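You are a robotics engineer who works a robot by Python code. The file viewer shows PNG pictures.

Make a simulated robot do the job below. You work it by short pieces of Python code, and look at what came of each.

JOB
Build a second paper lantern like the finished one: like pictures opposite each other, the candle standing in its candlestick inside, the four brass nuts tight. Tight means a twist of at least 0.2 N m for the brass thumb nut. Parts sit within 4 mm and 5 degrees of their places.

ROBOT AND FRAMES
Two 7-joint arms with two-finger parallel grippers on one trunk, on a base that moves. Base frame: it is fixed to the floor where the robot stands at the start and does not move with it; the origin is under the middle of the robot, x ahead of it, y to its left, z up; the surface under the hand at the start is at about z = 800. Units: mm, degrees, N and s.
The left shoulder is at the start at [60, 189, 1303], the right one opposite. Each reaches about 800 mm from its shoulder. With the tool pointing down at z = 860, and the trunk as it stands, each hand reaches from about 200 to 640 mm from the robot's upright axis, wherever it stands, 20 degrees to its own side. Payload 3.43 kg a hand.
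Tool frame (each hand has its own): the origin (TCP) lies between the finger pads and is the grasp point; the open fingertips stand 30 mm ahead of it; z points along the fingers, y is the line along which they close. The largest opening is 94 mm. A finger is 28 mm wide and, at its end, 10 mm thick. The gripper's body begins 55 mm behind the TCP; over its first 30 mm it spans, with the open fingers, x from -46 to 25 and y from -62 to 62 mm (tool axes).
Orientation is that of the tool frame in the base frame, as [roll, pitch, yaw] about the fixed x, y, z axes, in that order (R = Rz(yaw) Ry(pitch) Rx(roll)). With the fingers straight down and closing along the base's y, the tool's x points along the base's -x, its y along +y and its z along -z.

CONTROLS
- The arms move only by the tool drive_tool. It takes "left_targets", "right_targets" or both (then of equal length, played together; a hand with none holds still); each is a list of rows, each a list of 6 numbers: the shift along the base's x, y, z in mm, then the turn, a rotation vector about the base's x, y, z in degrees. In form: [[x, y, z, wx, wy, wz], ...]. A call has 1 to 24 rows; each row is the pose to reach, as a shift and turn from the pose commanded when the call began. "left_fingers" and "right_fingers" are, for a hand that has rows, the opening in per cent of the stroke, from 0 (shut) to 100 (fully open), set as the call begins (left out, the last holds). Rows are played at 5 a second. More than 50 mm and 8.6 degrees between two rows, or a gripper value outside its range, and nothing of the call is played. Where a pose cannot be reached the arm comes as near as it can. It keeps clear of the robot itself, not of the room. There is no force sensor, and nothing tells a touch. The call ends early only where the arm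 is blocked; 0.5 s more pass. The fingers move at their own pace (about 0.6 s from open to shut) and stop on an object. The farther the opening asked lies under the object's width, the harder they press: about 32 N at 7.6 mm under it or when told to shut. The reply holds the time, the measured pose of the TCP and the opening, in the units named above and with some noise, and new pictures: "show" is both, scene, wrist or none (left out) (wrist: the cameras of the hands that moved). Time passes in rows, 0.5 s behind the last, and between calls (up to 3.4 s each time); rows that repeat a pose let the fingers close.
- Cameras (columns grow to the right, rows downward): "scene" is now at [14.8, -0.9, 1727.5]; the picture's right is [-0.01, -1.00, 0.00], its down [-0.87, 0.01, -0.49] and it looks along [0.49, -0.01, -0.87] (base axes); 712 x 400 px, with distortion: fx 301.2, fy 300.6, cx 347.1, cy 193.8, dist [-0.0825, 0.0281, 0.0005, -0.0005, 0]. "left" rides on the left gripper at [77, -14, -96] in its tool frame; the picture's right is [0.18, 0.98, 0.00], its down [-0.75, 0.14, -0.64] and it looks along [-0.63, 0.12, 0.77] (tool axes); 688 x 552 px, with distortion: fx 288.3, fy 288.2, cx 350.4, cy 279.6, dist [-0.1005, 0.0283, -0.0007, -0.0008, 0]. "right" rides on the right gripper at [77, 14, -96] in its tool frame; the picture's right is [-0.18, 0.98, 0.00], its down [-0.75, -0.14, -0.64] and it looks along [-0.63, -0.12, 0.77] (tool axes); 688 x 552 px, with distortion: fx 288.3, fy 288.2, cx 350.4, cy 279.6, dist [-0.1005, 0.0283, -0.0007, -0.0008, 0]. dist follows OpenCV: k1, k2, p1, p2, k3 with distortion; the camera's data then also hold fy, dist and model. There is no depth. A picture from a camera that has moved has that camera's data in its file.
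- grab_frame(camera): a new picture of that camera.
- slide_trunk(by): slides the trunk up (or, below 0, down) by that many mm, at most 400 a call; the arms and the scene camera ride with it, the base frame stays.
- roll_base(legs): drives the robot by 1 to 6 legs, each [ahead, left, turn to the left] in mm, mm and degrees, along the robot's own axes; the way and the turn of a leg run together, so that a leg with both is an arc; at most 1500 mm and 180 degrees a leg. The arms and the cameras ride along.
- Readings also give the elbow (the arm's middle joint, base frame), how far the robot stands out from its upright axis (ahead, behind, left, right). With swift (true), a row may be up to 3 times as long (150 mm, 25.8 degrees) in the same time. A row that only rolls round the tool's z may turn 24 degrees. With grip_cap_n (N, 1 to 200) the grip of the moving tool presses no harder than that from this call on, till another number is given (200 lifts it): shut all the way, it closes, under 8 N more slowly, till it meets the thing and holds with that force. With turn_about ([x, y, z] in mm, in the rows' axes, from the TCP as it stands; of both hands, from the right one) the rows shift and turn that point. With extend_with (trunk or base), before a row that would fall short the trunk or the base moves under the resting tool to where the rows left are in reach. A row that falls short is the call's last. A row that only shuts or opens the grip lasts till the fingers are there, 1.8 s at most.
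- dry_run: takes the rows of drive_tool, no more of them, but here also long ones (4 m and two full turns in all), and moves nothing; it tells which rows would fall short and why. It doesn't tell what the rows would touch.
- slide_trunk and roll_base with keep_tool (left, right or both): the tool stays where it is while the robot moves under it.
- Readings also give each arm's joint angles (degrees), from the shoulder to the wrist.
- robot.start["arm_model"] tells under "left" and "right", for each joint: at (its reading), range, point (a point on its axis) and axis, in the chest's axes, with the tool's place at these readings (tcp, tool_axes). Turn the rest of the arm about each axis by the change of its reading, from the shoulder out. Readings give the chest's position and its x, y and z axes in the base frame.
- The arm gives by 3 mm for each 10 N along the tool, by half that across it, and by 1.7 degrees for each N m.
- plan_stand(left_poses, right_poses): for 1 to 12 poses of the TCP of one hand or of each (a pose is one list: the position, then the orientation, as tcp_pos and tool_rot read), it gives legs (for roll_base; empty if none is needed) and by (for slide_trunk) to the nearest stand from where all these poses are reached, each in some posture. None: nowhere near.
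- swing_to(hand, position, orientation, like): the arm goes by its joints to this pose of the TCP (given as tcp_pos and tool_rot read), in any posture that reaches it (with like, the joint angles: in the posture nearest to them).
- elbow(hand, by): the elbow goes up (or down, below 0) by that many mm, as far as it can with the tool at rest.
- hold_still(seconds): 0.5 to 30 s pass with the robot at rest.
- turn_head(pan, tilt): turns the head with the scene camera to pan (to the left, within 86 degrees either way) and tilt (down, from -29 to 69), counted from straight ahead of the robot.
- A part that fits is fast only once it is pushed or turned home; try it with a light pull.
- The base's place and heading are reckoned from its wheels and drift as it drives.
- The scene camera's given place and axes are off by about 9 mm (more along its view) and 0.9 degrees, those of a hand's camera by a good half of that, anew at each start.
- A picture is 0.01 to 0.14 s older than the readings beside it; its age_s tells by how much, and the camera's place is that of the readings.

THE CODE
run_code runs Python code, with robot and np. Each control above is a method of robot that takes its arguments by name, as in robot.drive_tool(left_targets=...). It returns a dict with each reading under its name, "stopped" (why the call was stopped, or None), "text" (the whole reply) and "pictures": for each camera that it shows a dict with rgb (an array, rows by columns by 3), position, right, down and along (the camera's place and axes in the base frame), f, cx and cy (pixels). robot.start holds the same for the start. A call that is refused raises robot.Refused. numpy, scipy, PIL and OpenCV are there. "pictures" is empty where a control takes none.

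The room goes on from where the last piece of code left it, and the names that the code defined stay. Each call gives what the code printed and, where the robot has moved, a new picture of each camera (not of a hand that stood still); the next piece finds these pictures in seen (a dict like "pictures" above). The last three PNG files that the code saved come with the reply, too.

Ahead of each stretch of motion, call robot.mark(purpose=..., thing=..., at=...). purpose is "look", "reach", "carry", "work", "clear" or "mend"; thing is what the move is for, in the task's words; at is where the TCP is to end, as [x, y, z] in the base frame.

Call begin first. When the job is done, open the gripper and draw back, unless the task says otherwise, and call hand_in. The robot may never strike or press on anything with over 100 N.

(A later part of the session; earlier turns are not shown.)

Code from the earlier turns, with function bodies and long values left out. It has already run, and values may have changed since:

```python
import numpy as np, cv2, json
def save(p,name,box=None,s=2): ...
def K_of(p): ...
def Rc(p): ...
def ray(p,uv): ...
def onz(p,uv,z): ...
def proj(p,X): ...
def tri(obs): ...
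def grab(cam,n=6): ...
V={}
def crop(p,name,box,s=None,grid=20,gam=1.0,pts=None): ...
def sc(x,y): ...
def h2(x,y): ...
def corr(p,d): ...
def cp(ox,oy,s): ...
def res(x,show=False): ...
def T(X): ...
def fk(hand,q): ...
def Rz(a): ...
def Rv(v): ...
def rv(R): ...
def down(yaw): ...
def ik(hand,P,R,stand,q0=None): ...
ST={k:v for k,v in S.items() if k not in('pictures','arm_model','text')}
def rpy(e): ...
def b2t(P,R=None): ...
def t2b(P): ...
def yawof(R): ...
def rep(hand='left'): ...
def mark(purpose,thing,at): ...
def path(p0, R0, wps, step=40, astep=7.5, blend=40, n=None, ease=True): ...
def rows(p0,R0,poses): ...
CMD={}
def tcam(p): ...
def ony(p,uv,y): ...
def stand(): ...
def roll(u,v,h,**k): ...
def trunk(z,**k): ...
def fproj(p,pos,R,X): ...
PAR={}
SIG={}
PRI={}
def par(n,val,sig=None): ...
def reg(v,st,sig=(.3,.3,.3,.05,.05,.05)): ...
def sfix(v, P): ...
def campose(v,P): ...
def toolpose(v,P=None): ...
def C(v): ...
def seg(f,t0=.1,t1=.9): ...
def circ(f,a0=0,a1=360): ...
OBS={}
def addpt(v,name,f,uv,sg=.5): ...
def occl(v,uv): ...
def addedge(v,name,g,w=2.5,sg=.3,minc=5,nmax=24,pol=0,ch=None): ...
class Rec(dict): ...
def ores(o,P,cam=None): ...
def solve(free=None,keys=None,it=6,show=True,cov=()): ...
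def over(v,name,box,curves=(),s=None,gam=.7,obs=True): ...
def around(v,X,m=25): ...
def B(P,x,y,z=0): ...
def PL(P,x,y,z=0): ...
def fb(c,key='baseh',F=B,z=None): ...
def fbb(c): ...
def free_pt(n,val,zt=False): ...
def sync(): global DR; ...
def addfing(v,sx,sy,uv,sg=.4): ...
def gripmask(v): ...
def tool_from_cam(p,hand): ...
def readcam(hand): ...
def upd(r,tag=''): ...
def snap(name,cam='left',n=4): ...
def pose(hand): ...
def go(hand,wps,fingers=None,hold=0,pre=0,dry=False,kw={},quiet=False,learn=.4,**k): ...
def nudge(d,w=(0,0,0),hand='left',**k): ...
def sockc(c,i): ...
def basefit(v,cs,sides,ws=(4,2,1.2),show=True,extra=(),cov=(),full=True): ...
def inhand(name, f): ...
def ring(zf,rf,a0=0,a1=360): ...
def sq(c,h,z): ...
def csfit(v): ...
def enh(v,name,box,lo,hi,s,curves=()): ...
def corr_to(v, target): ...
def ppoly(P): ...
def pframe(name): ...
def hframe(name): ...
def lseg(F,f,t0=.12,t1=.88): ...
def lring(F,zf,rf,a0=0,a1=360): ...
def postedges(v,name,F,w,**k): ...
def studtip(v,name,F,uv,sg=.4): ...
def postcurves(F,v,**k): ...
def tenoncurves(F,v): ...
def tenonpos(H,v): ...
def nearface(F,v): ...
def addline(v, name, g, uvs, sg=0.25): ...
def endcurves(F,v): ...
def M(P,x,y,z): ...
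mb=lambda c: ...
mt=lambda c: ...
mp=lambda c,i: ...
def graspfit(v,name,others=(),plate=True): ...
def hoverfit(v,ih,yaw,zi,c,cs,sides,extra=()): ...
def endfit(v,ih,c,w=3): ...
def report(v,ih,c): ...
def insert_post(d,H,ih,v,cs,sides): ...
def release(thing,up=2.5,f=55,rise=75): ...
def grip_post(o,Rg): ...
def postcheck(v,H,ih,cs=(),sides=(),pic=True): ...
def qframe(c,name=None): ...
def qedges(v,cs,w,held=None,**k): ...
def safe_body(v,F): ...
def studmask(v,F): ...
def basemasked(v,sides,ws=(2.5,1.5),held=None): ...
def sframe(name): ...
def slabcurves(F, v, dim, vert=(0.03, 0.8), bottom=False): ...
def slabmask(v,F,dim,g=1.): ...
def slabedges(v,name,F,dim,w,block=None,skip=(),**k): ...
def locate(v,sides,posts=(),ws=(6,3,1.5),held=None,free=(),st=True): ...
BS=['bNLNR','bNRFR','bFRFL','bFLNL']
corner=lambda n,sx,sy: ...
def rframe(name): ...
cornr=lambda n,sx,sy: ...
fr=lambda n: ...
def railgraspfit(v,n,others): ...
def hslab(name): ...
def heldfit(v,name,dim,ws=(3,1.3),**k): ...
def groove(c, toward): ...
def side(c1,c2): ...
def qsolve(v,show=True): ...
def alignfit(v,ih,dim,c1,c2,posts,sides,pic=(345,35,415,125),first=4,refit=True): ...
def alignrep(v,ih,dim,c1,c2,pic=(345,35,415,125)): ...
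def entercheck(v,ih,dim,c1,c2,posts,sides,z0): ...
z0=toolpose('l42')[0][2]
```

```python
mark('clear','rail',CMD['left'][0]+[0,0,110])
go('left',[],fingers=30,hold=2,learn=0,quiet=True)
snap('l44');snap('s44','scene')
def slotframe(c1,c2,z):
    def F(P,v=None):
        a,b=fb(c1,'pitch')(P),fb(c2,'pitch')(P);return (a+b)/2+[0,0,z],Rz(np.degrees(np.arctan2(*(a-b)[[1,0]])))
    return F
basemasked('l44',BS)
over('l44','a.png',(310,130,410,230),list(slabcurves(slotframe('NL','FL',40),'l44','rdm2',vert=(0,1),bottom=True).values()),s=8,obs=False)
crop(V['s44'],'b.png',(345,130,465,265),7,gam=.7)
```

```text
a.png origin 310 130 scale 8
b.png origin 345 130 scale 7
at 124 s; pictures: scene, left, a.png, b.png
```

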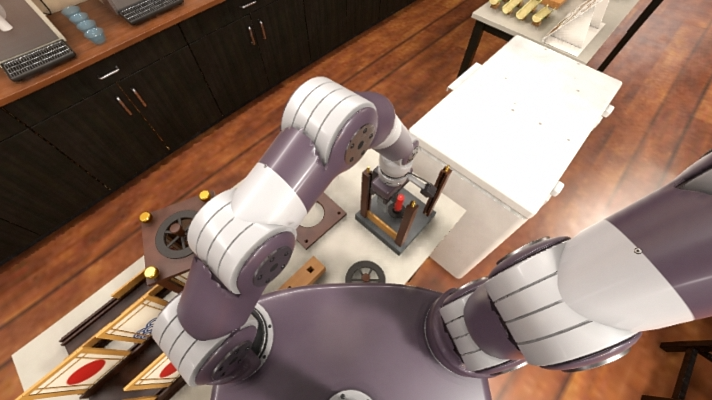

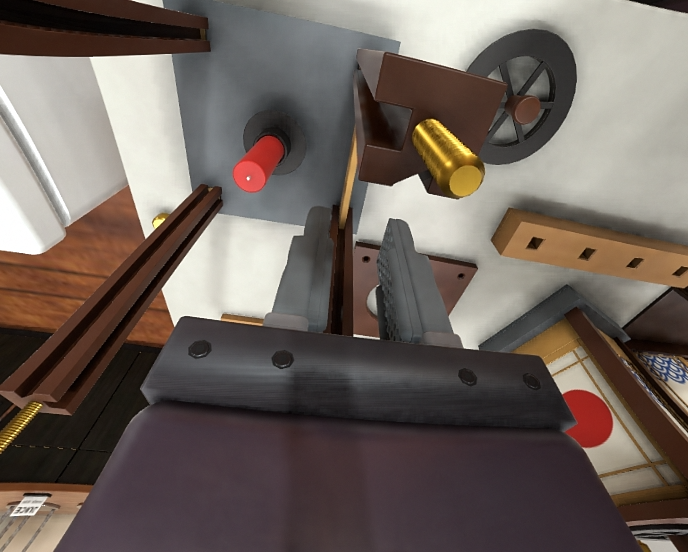

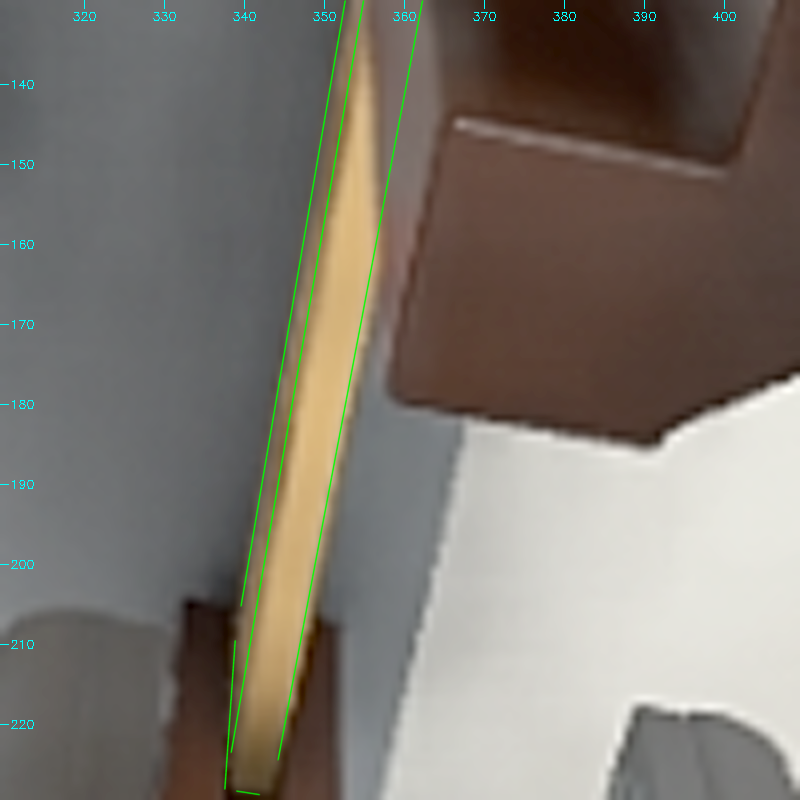

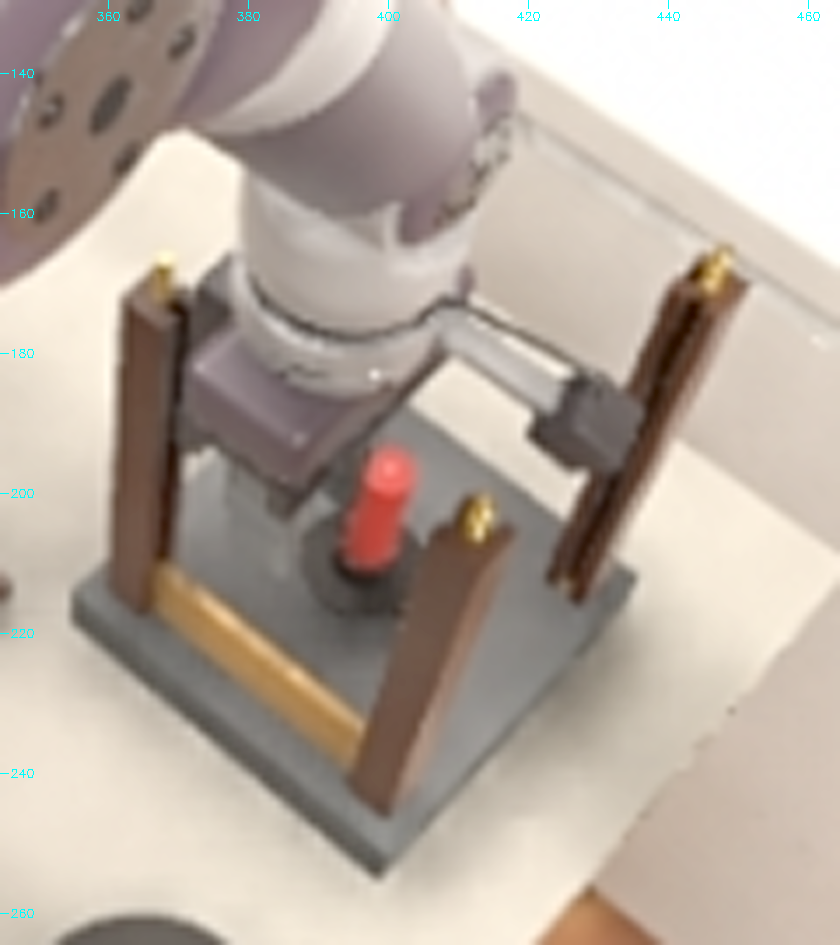

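```python
sync();trunk(1350);p,R=CMD['left'];a=PAR['r_NL'];mark('reach','rail',[a[0],a[1],861])
wp=[([p[0],p[1],1165],R),([560,-150,1175],down(45)),([690,170,1160],down(85)),([a[0],a[1],1010],down(a[2])),([a[0],a[1],861],down(a[2]))]
go('left',wp,step=45,blend=30,dry=True)
wp[-1]=([a[0],a[1],890],down(a[2]))
go('left',wp,step=47,blend=30)
o,Rg=railgraspfit('l45','NL',['NR'])
```

```text
left t=125.3 pos [ 368.84 -448.57 1112.01] yaw -0.22 zaxis [-0.07  0.03] w 27.7 q [-41.5, 45.0, 11.3, 89.0, 0.1, 34.6, 86.6] chest z 1348.9
every row is in reach 14
left t=132.6 pos [719.7  341.43 889.68] yaw 89.24 zaxis [0.04 0.18] w 27.7 q [87.6, 92.2, 6.0, 43.2, -0.3, 38.4, 47.3] chest z 1349.0
   off cmd [ 1.88  1.1  -0.32] [ 0.18 -0.04 -0.41]
l45 42 mad 0.15 [-0.39  0.48  0.3   0.    0.   -0.02] []
tool [719.82 341.93 890.04] rail in tool [ 1.71  2.06 45.01] yaw 89.21990978161519 tilt [0.11 0.12]
a.png origin 300 0 scale 3
at 133 s; pictures: scene, right, left, a.png
```

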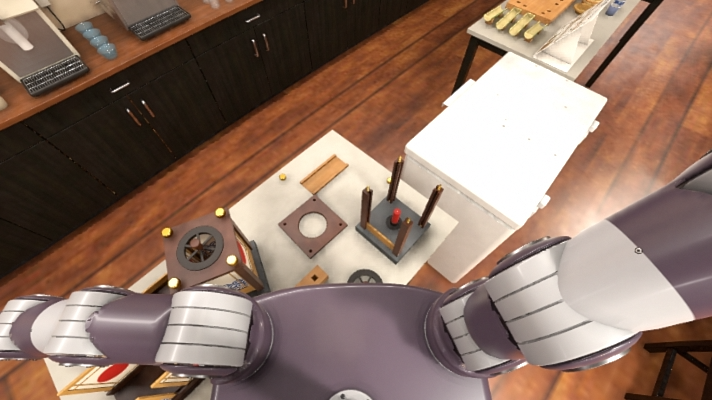

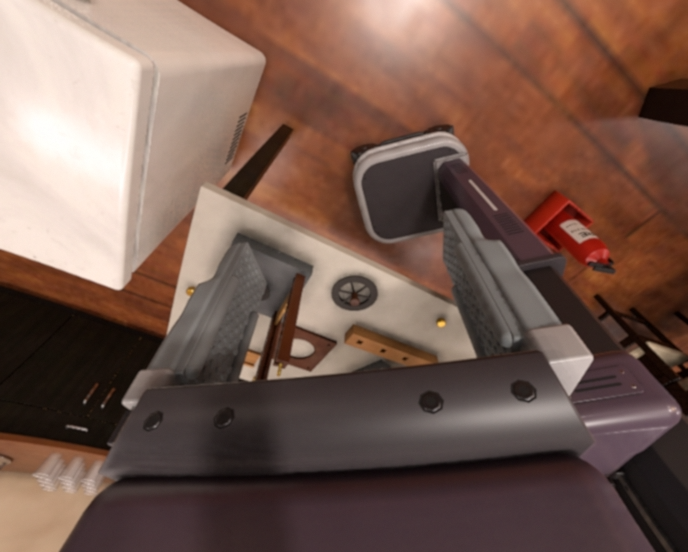

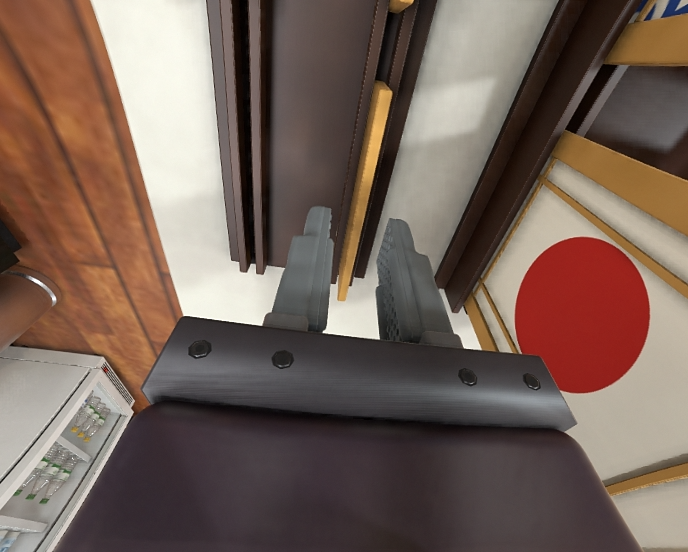

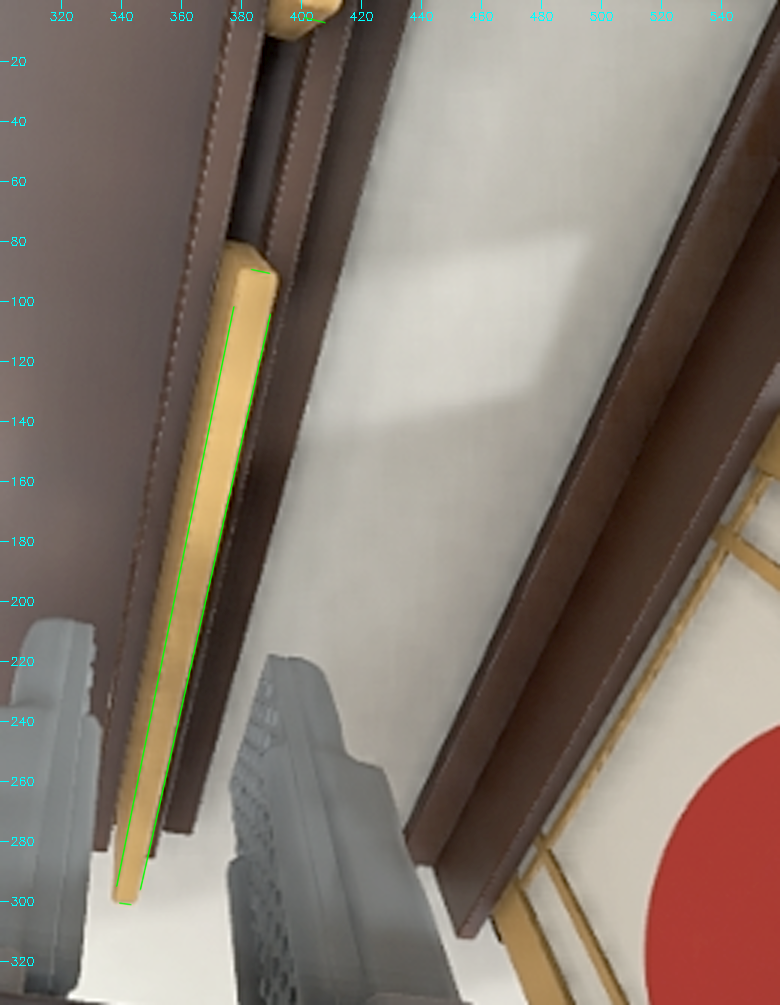

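```python
def take_rail(n,v0,v1,others):
    a=PAR['r_'+n];p,R=toolpose(v0);pc,Rc_=CMD['left']
    go('left',[(corr_to(v0,[a[0],a[1],861]),Rz(a[2]-yawof(R))@Rc_)],step=16,learn=0,quiet=True)
    o,Rg=railgraspfit(v1,n,others)
    if abs(o[1])>1.2: nudge(Rg@[0,o[1],0],n=1,quiet=True)
    go('left',[],fingers=0,hold=1,kw=dict(grip_cap_n=32),learn=0,quiet=True);print('width',ST['left_width'])
    par('ihr',[o[0],0.2,o[2],0,0,0],[1,.4,.25,.15,.3,.1]);return o
for k in[q for q in OBS if q[1][:3]=='ihr']: del OBS[k]
o=take_rail('NL','l45','l46',[])
p,R=CMD['left'];m,yw,gap=side('NL','NR');tz=m[2]+27+o[2]+40
mark('carry','rail',[m[0],m[1],1022])
wp=[(p+[0,0,160],R),([690,170,1190],down(75)),([540,-170,1195],down(0)),([m[0]+14,m[1]+12,tz+14],down(yw+4)),([m[0],m[1]-o[0],tz],down(yw))]
go('left',wp,step=48,astep=8.2,blend=25,dry=True)
go('left',wp,step=48,astep=8.2,blend=25)
snap('l47');heldfit('l47','ihr','rdm2',vert=(.05,.95),bottom=True,skip=('v2','t2','t1'))
d,dy=alignfit('l47','ihr','rdm2','NL','NR',['NL','FL','FR'],BS)
```

```text
l46 35 mad 0.14 [-1.43  0.76  0.25 -0.    0.   -0.05] []
tool [715.63 339.66 861.48] rail in tool [-0.67 -2.18 16.46] yaw 89.760449054091 tilt [0.03 0.02]
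a.png origin 300 0 scale 3
width 4.6
every row is in reach 16
left t=142.7 pos [ 299.42 -518.54 1149.88] yaw -90.14 zaxis [-0.11  0.02] w 4.8 q [-49.6, 53.1, 7.2, 67.6, 0.0, 52.0, 4.7] chest z 1350.5
   off cmd [-0.49 -1.2  -0.77] [0.02 0.11 0.21]
ihr [-0.14  0.16 16.48 -0.06  0.57 -0.06] [('ihr:t0', 5, -0.03), ('ihr:v1', 8, 0.18), ('ihr:b1', 3, -0.36), ('ihr:b2', 8, 0.13)]
l47 399 mad 0.17 [ 0.75  0.   -0.02 -0.13 -0.12  0.02] []
l47 399 mad 0.13 [ 0.42 -0.32  0.09 -0.05 -0.1   0.  ] []
QNL [-0.03  0.16  0.15  0.12 -0.18  0.  ] +- [0.08 0.09 0.09 0.09 0.09 0.1 ]
QNR [-0.29  1.19  0.38 -0.26  0.13 -0.04] +- [0.08 0.11 0.09 0.06 0.14 0.09]
QFR [-0.38  0.   -0.27 -0.4   0.05 -0.76] +- [0.11 0.1  0.09 0.1  0.09 0.08]
QFL [-0.53 -0.1   0.13 -0.31 -0.15 -1.01] +- [0.1  0.09 0.1  0.1  0.08 0.12]
near end: gap 1.13 lat 0.01 h 26.9 | far end: gap -0.33 lat 0.45 h 25.3 roll 0.0
a.png origin 345 35 scale 9
b.png origin 345 35 scale 9
d [ -0.23   0.69 -26.1 ] dyaw -0.19
at 143 s; pictures: scene, left, a.png, b.png
```

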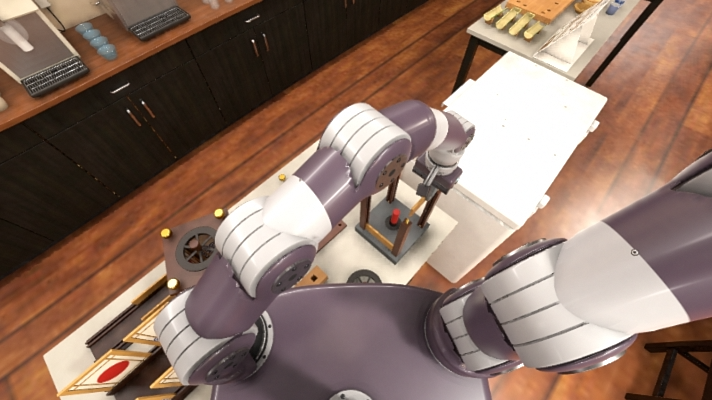

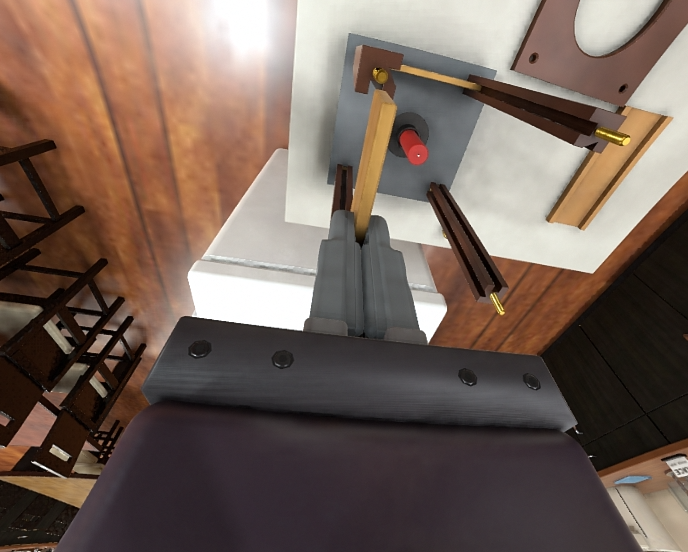

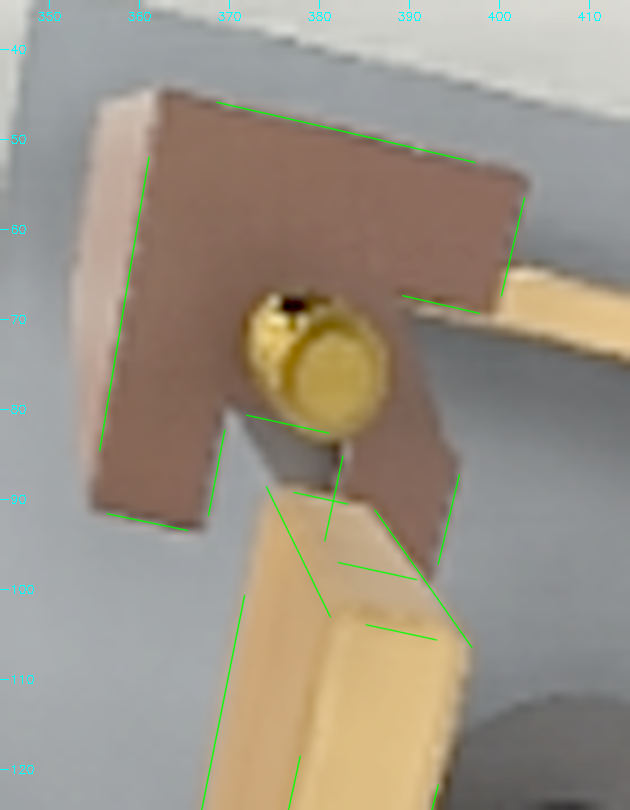

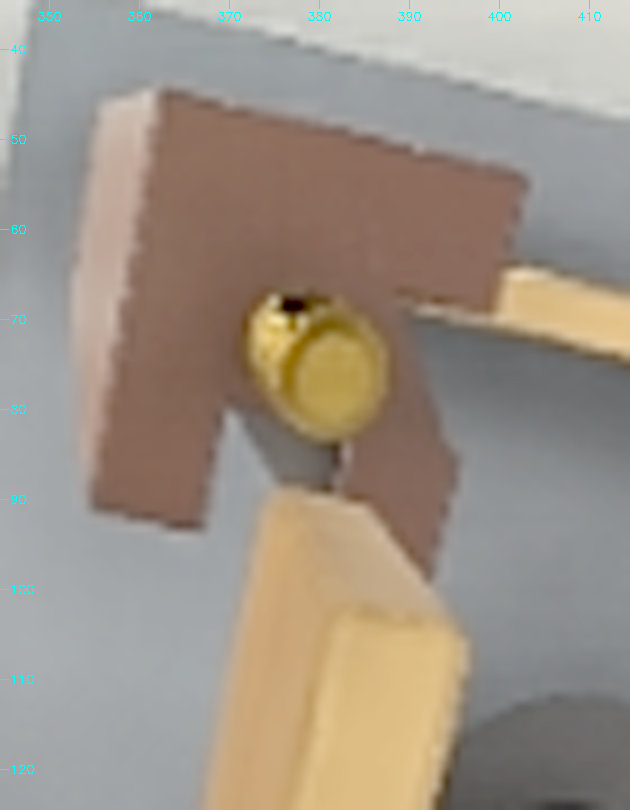

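```python
p,R=CMD['left'];R2=Rz(dy)@R
go('left',[(p+[d[0],d[1]+.7,-4],R2),(p+[d[0],d[1]+.7,d[2]+3.5],R2)],step=8,blend=2,learn=0)
snap('l48');d,dy=alignfit('l48','ihr','rdm2','NL','NR',['NL','FL','FR'],BS,refit=False,pic=None)
crop(V['l48'],'b.png',(345,35,415,125),7,gam=.6,grid=10)
```

```text
left t=144.0 pos [ 298.63 -516.28 1127.82] yaw -90.71 zaxis [-0.04  0.19] w 4.8 q [-49.6, 54.7, 8.4, 67.5, 0.0, 49.5, 4.3] chest z 1350.5
   off cmd [-0.85  0.15  0.07] [ 0.19 -0.   -0.25]
l48 383 mad 0.15 [ 0.39 -0.82  0.66 -0.01  0.01  0.2 ] []
near end: gap -1.15 lat 0.05 h 5.4 | far end: gap 1.95 lat -0.31 h 3.4 roll 0.0
d [ 0.12 -1.56 -4.39] dyaw 0.16
b.png origin 345 35 scale 7
at 144 s; pictures: scene, left, b.png
```

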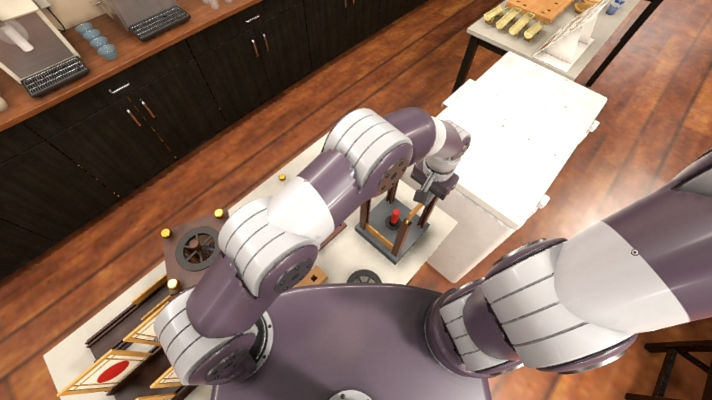

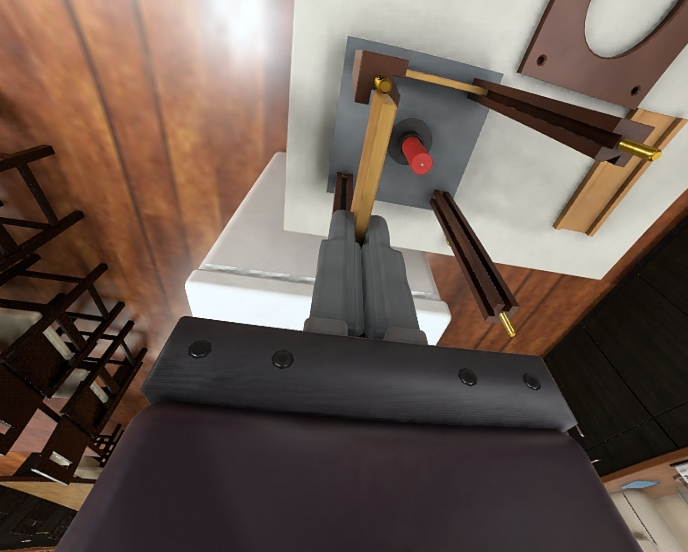

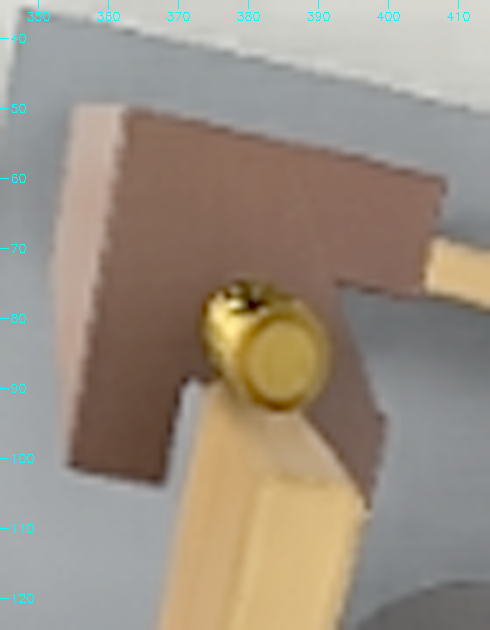

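```python
nudge([d[0],d[1]*.9,-1.5],[0,0,dy*.6],n=1)
snap('l49');d,dy=alignfit('l49','ihr','rdm2','NL','NR',['NL','FL','FR'],BS,refit=False,pic=None)
crop(V['l49'],'b.png',(345,35,415,125),7,gam=.6,grid=10)
```

```text
left t=145.2 pos [ 297.95 -516.26 1126.52] yaw -90.68 zaxis [-0.05  0.07] w 4.8 q [-49.7, 54.9, 8.4, 67.3, 0.0, 49.4, 4.3] chest z 1349.7
   off cmd [-1.66  1.57  0.28] [ 0.06  0.01 -0.32]
l49 387 mad 0.14 [ 0.6  -1.4   0.33  0.06 -0.03  0.04] []
near end: gap -0.20 lat -0.25 h 3.9 | far end: gap 1.00 lat -0.87 h 2.1 roll -0.02
d [ 0.56 -0.61 -3.01] dyaw 0.27
b.png origin 345 35 scale 7
at 145 s; pictures: scene, b.png
```

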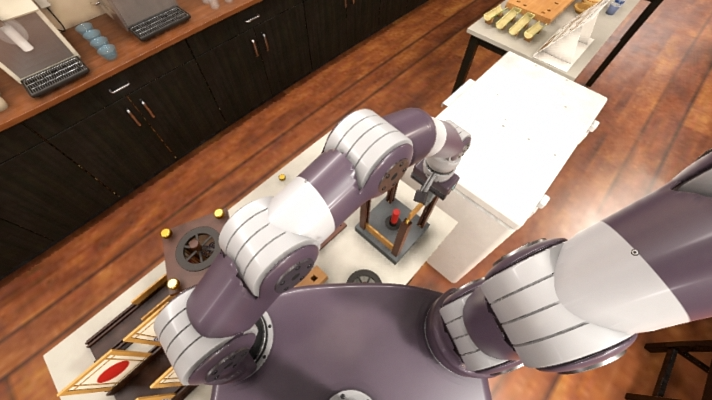

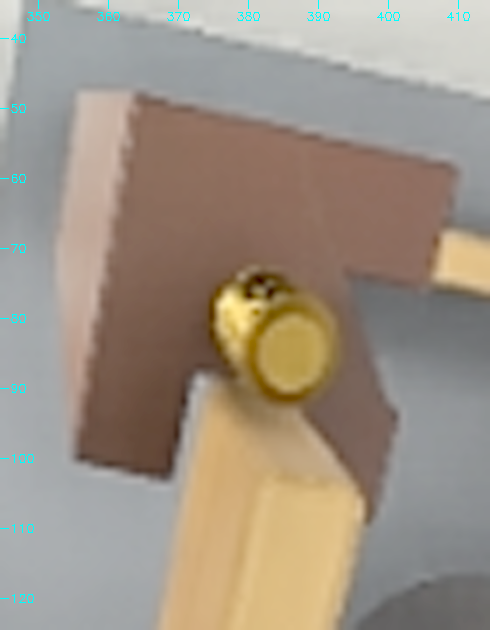

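```python
def enter(vprev,v,d,dy,ih,dim,c1,c2,posts,sides,depth=5.):
    p,R=CMD['left'];R2=Rz(dy)@R;z0=toolpose(vprev)[0][2];dz=d[2]-depth
    ps=[(p+[d[0],d[1],z],R2) for z in(-.5,dz*.4,dz*.7,dz)]
    r_=robot.drive_tool(left_targets=rows(p,R,ps));upd(r_);CMD['left']=ps[-1]
    entercheck(v,ih,dim,c1,c2,posts,sides,z0+dz);short=toolpose(v)[0][2]-z0-dz
    keep=PAR[ih].copy();ks=SIG[ih].copy();kp=PRI[ih].copy()
    par('ihtmp',keep,[1,.3,1,.15,1.5,.1]);heldfit(v,'ihtmp',dim,ws=(4,1.5),vert=(.05,.6),skip=('v2','t2'))
    for k in[q for q in OBS if q[1][:5]=='ihtmp']: del OBS[k]
    return short,PAR['ihtmp']-keep
short,dih=enter('l49','l50',d,dy,'ihr','rdm2','NL','NR',['FL','FR'],BS);print(short,dih)
```

```text
l50 324 mad 0.12 [ 0.55  0.3   0.42  0.   -0.01  0.06] [('QFR:t3', 0.8)]
short by 0.24
near end: gap -0.23 lat -0.24 h -3.7 | far end: gap 1.03 lat 0.22 h -5.8 roll -0.01
d [ 0.01 -0.62  4.76] dyaw -0.2
a.png origin 345 35 scale 5
ihtmp [-0.04  0.16 16.49 -0.06  0.19 -0.04] [('ihtmp:t0', 5, -0.09), ('ihtmp:t1', 4, -0.1), ('ihtmp:v1', 5, 0.01)]
0.23864189985783923 [ 0.1   0.01  0.    0.01 -0.38  0.02]
at 146 s; pictures: scene, left, a.png
```

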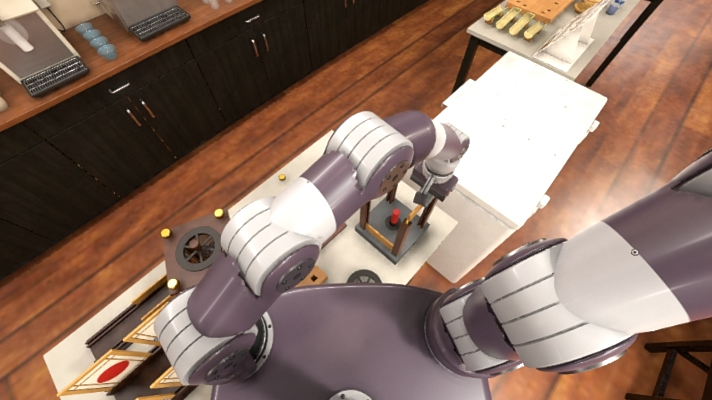

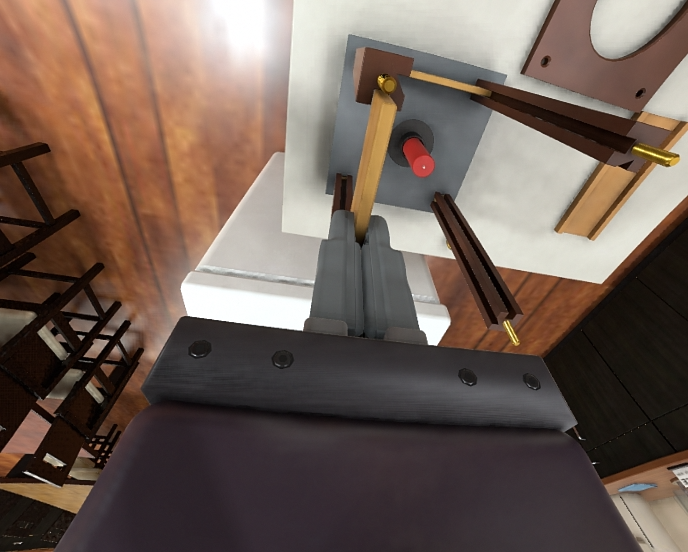

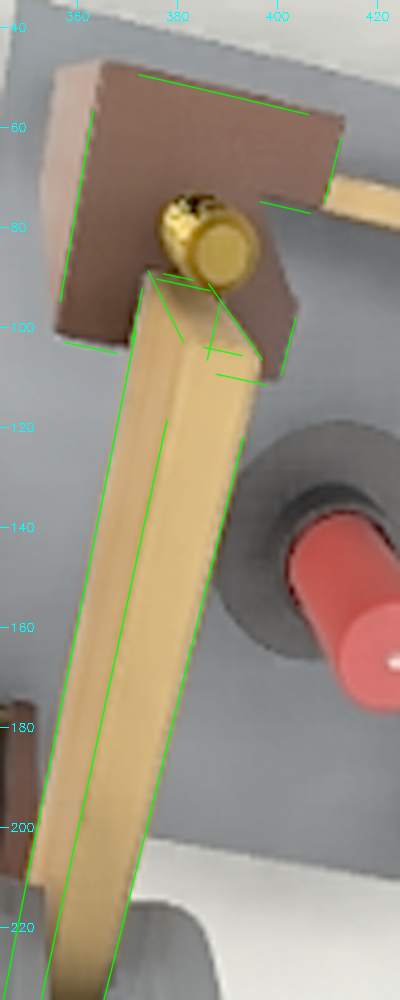

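```python
def lower_rail(vprev,v,c1,c2,posts):
    p,R=toolpose(vprev);o,Rr=hslab('ihr')(PAR,vprev);nom=(fb(c1,'pitch')(PAR)+fb(c2,'pitch')(PAR))/2;top=side(c1,c2)[0];t=.6*top+.4*nom
    dz=1023.5-p[2];nudge([t[0]-o[0],t[1]-o[1],dz],step=17,quiet=True)
    entercheck(v,'ihr','rdm2',c1,c2,posts,BS,p[2]+dz);return toolpose(v)[0][2]-1023.5
def drop_rail(v,c1,c2):
    mark('clear','rail',CMD['left'][0]+[0,0,130])
    go('left',[],fingers=30,hold=2,learn=0,quiet=True);snap(v);basemasked(v,BS)
    over(v,'a.png',(310,130,410,240),list(slabcurves(slotframe(c1,c2,40),v,'rdm2',vert=(0,1),bottom=True).values()),s=6,obs=False)
s_=lower_rail('l50','l51','NL','NR',['FR'])
if s_<2: drop_rail('l52','NL','NR')
```

```text
l51 121 mad 0.12 [-0.01 -1.4   0.28 -0.02 -0.04 -0.  ] []
short by -0.19
near end: gap 0.18 lat 0.80 h -99.4 | far end: gap 0.63 lat 1.42 h -101.4 roll -0.02
d [ -1.11  -0.07 100.42] dyaw -0.27
a.png origin 345 35 scale 5
a.png origin 310 130 scale 6
at 149 s; pictures: scene, left, a.png
```

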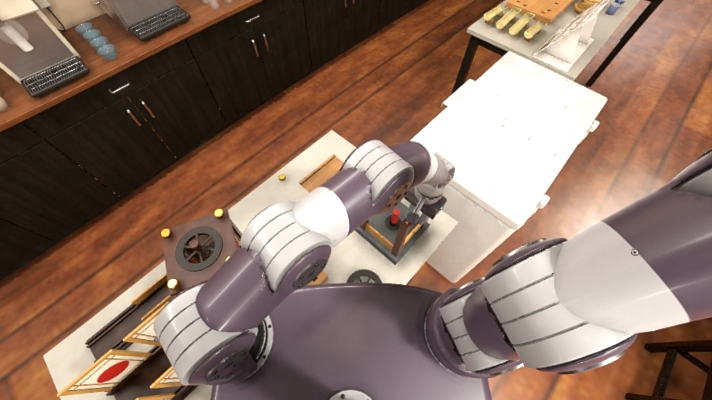

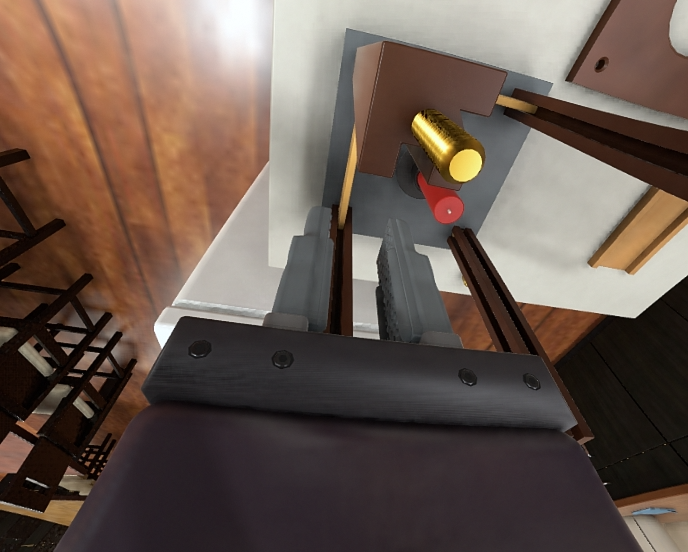

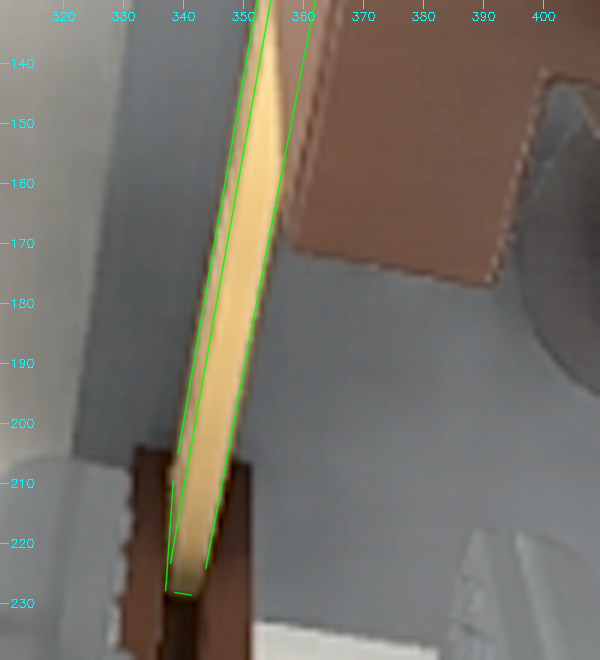

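```python
import inspect
names=['go','nudge','mark','roll','trunk','stand','release','sync','take_rail','railgraspfit','alignfit','enter','lower_rail','drop_rail','heldfit','locate','side','slotframe']
snap('s53','scene');crop(V['s53'],'a.png',(0,0,712,400),2)
crop(V['s0'],'b.png',(0,0,712,400),2)
crop(V['l52'],'c.png',(0,0,688,552),2)
```

```text
a.png origin 0 0 scale 2
b.png origin 0 0 scale 2
c.png origin 0 0 scale 2
at 149 s; pictures: a.png, b.png, c.png
```

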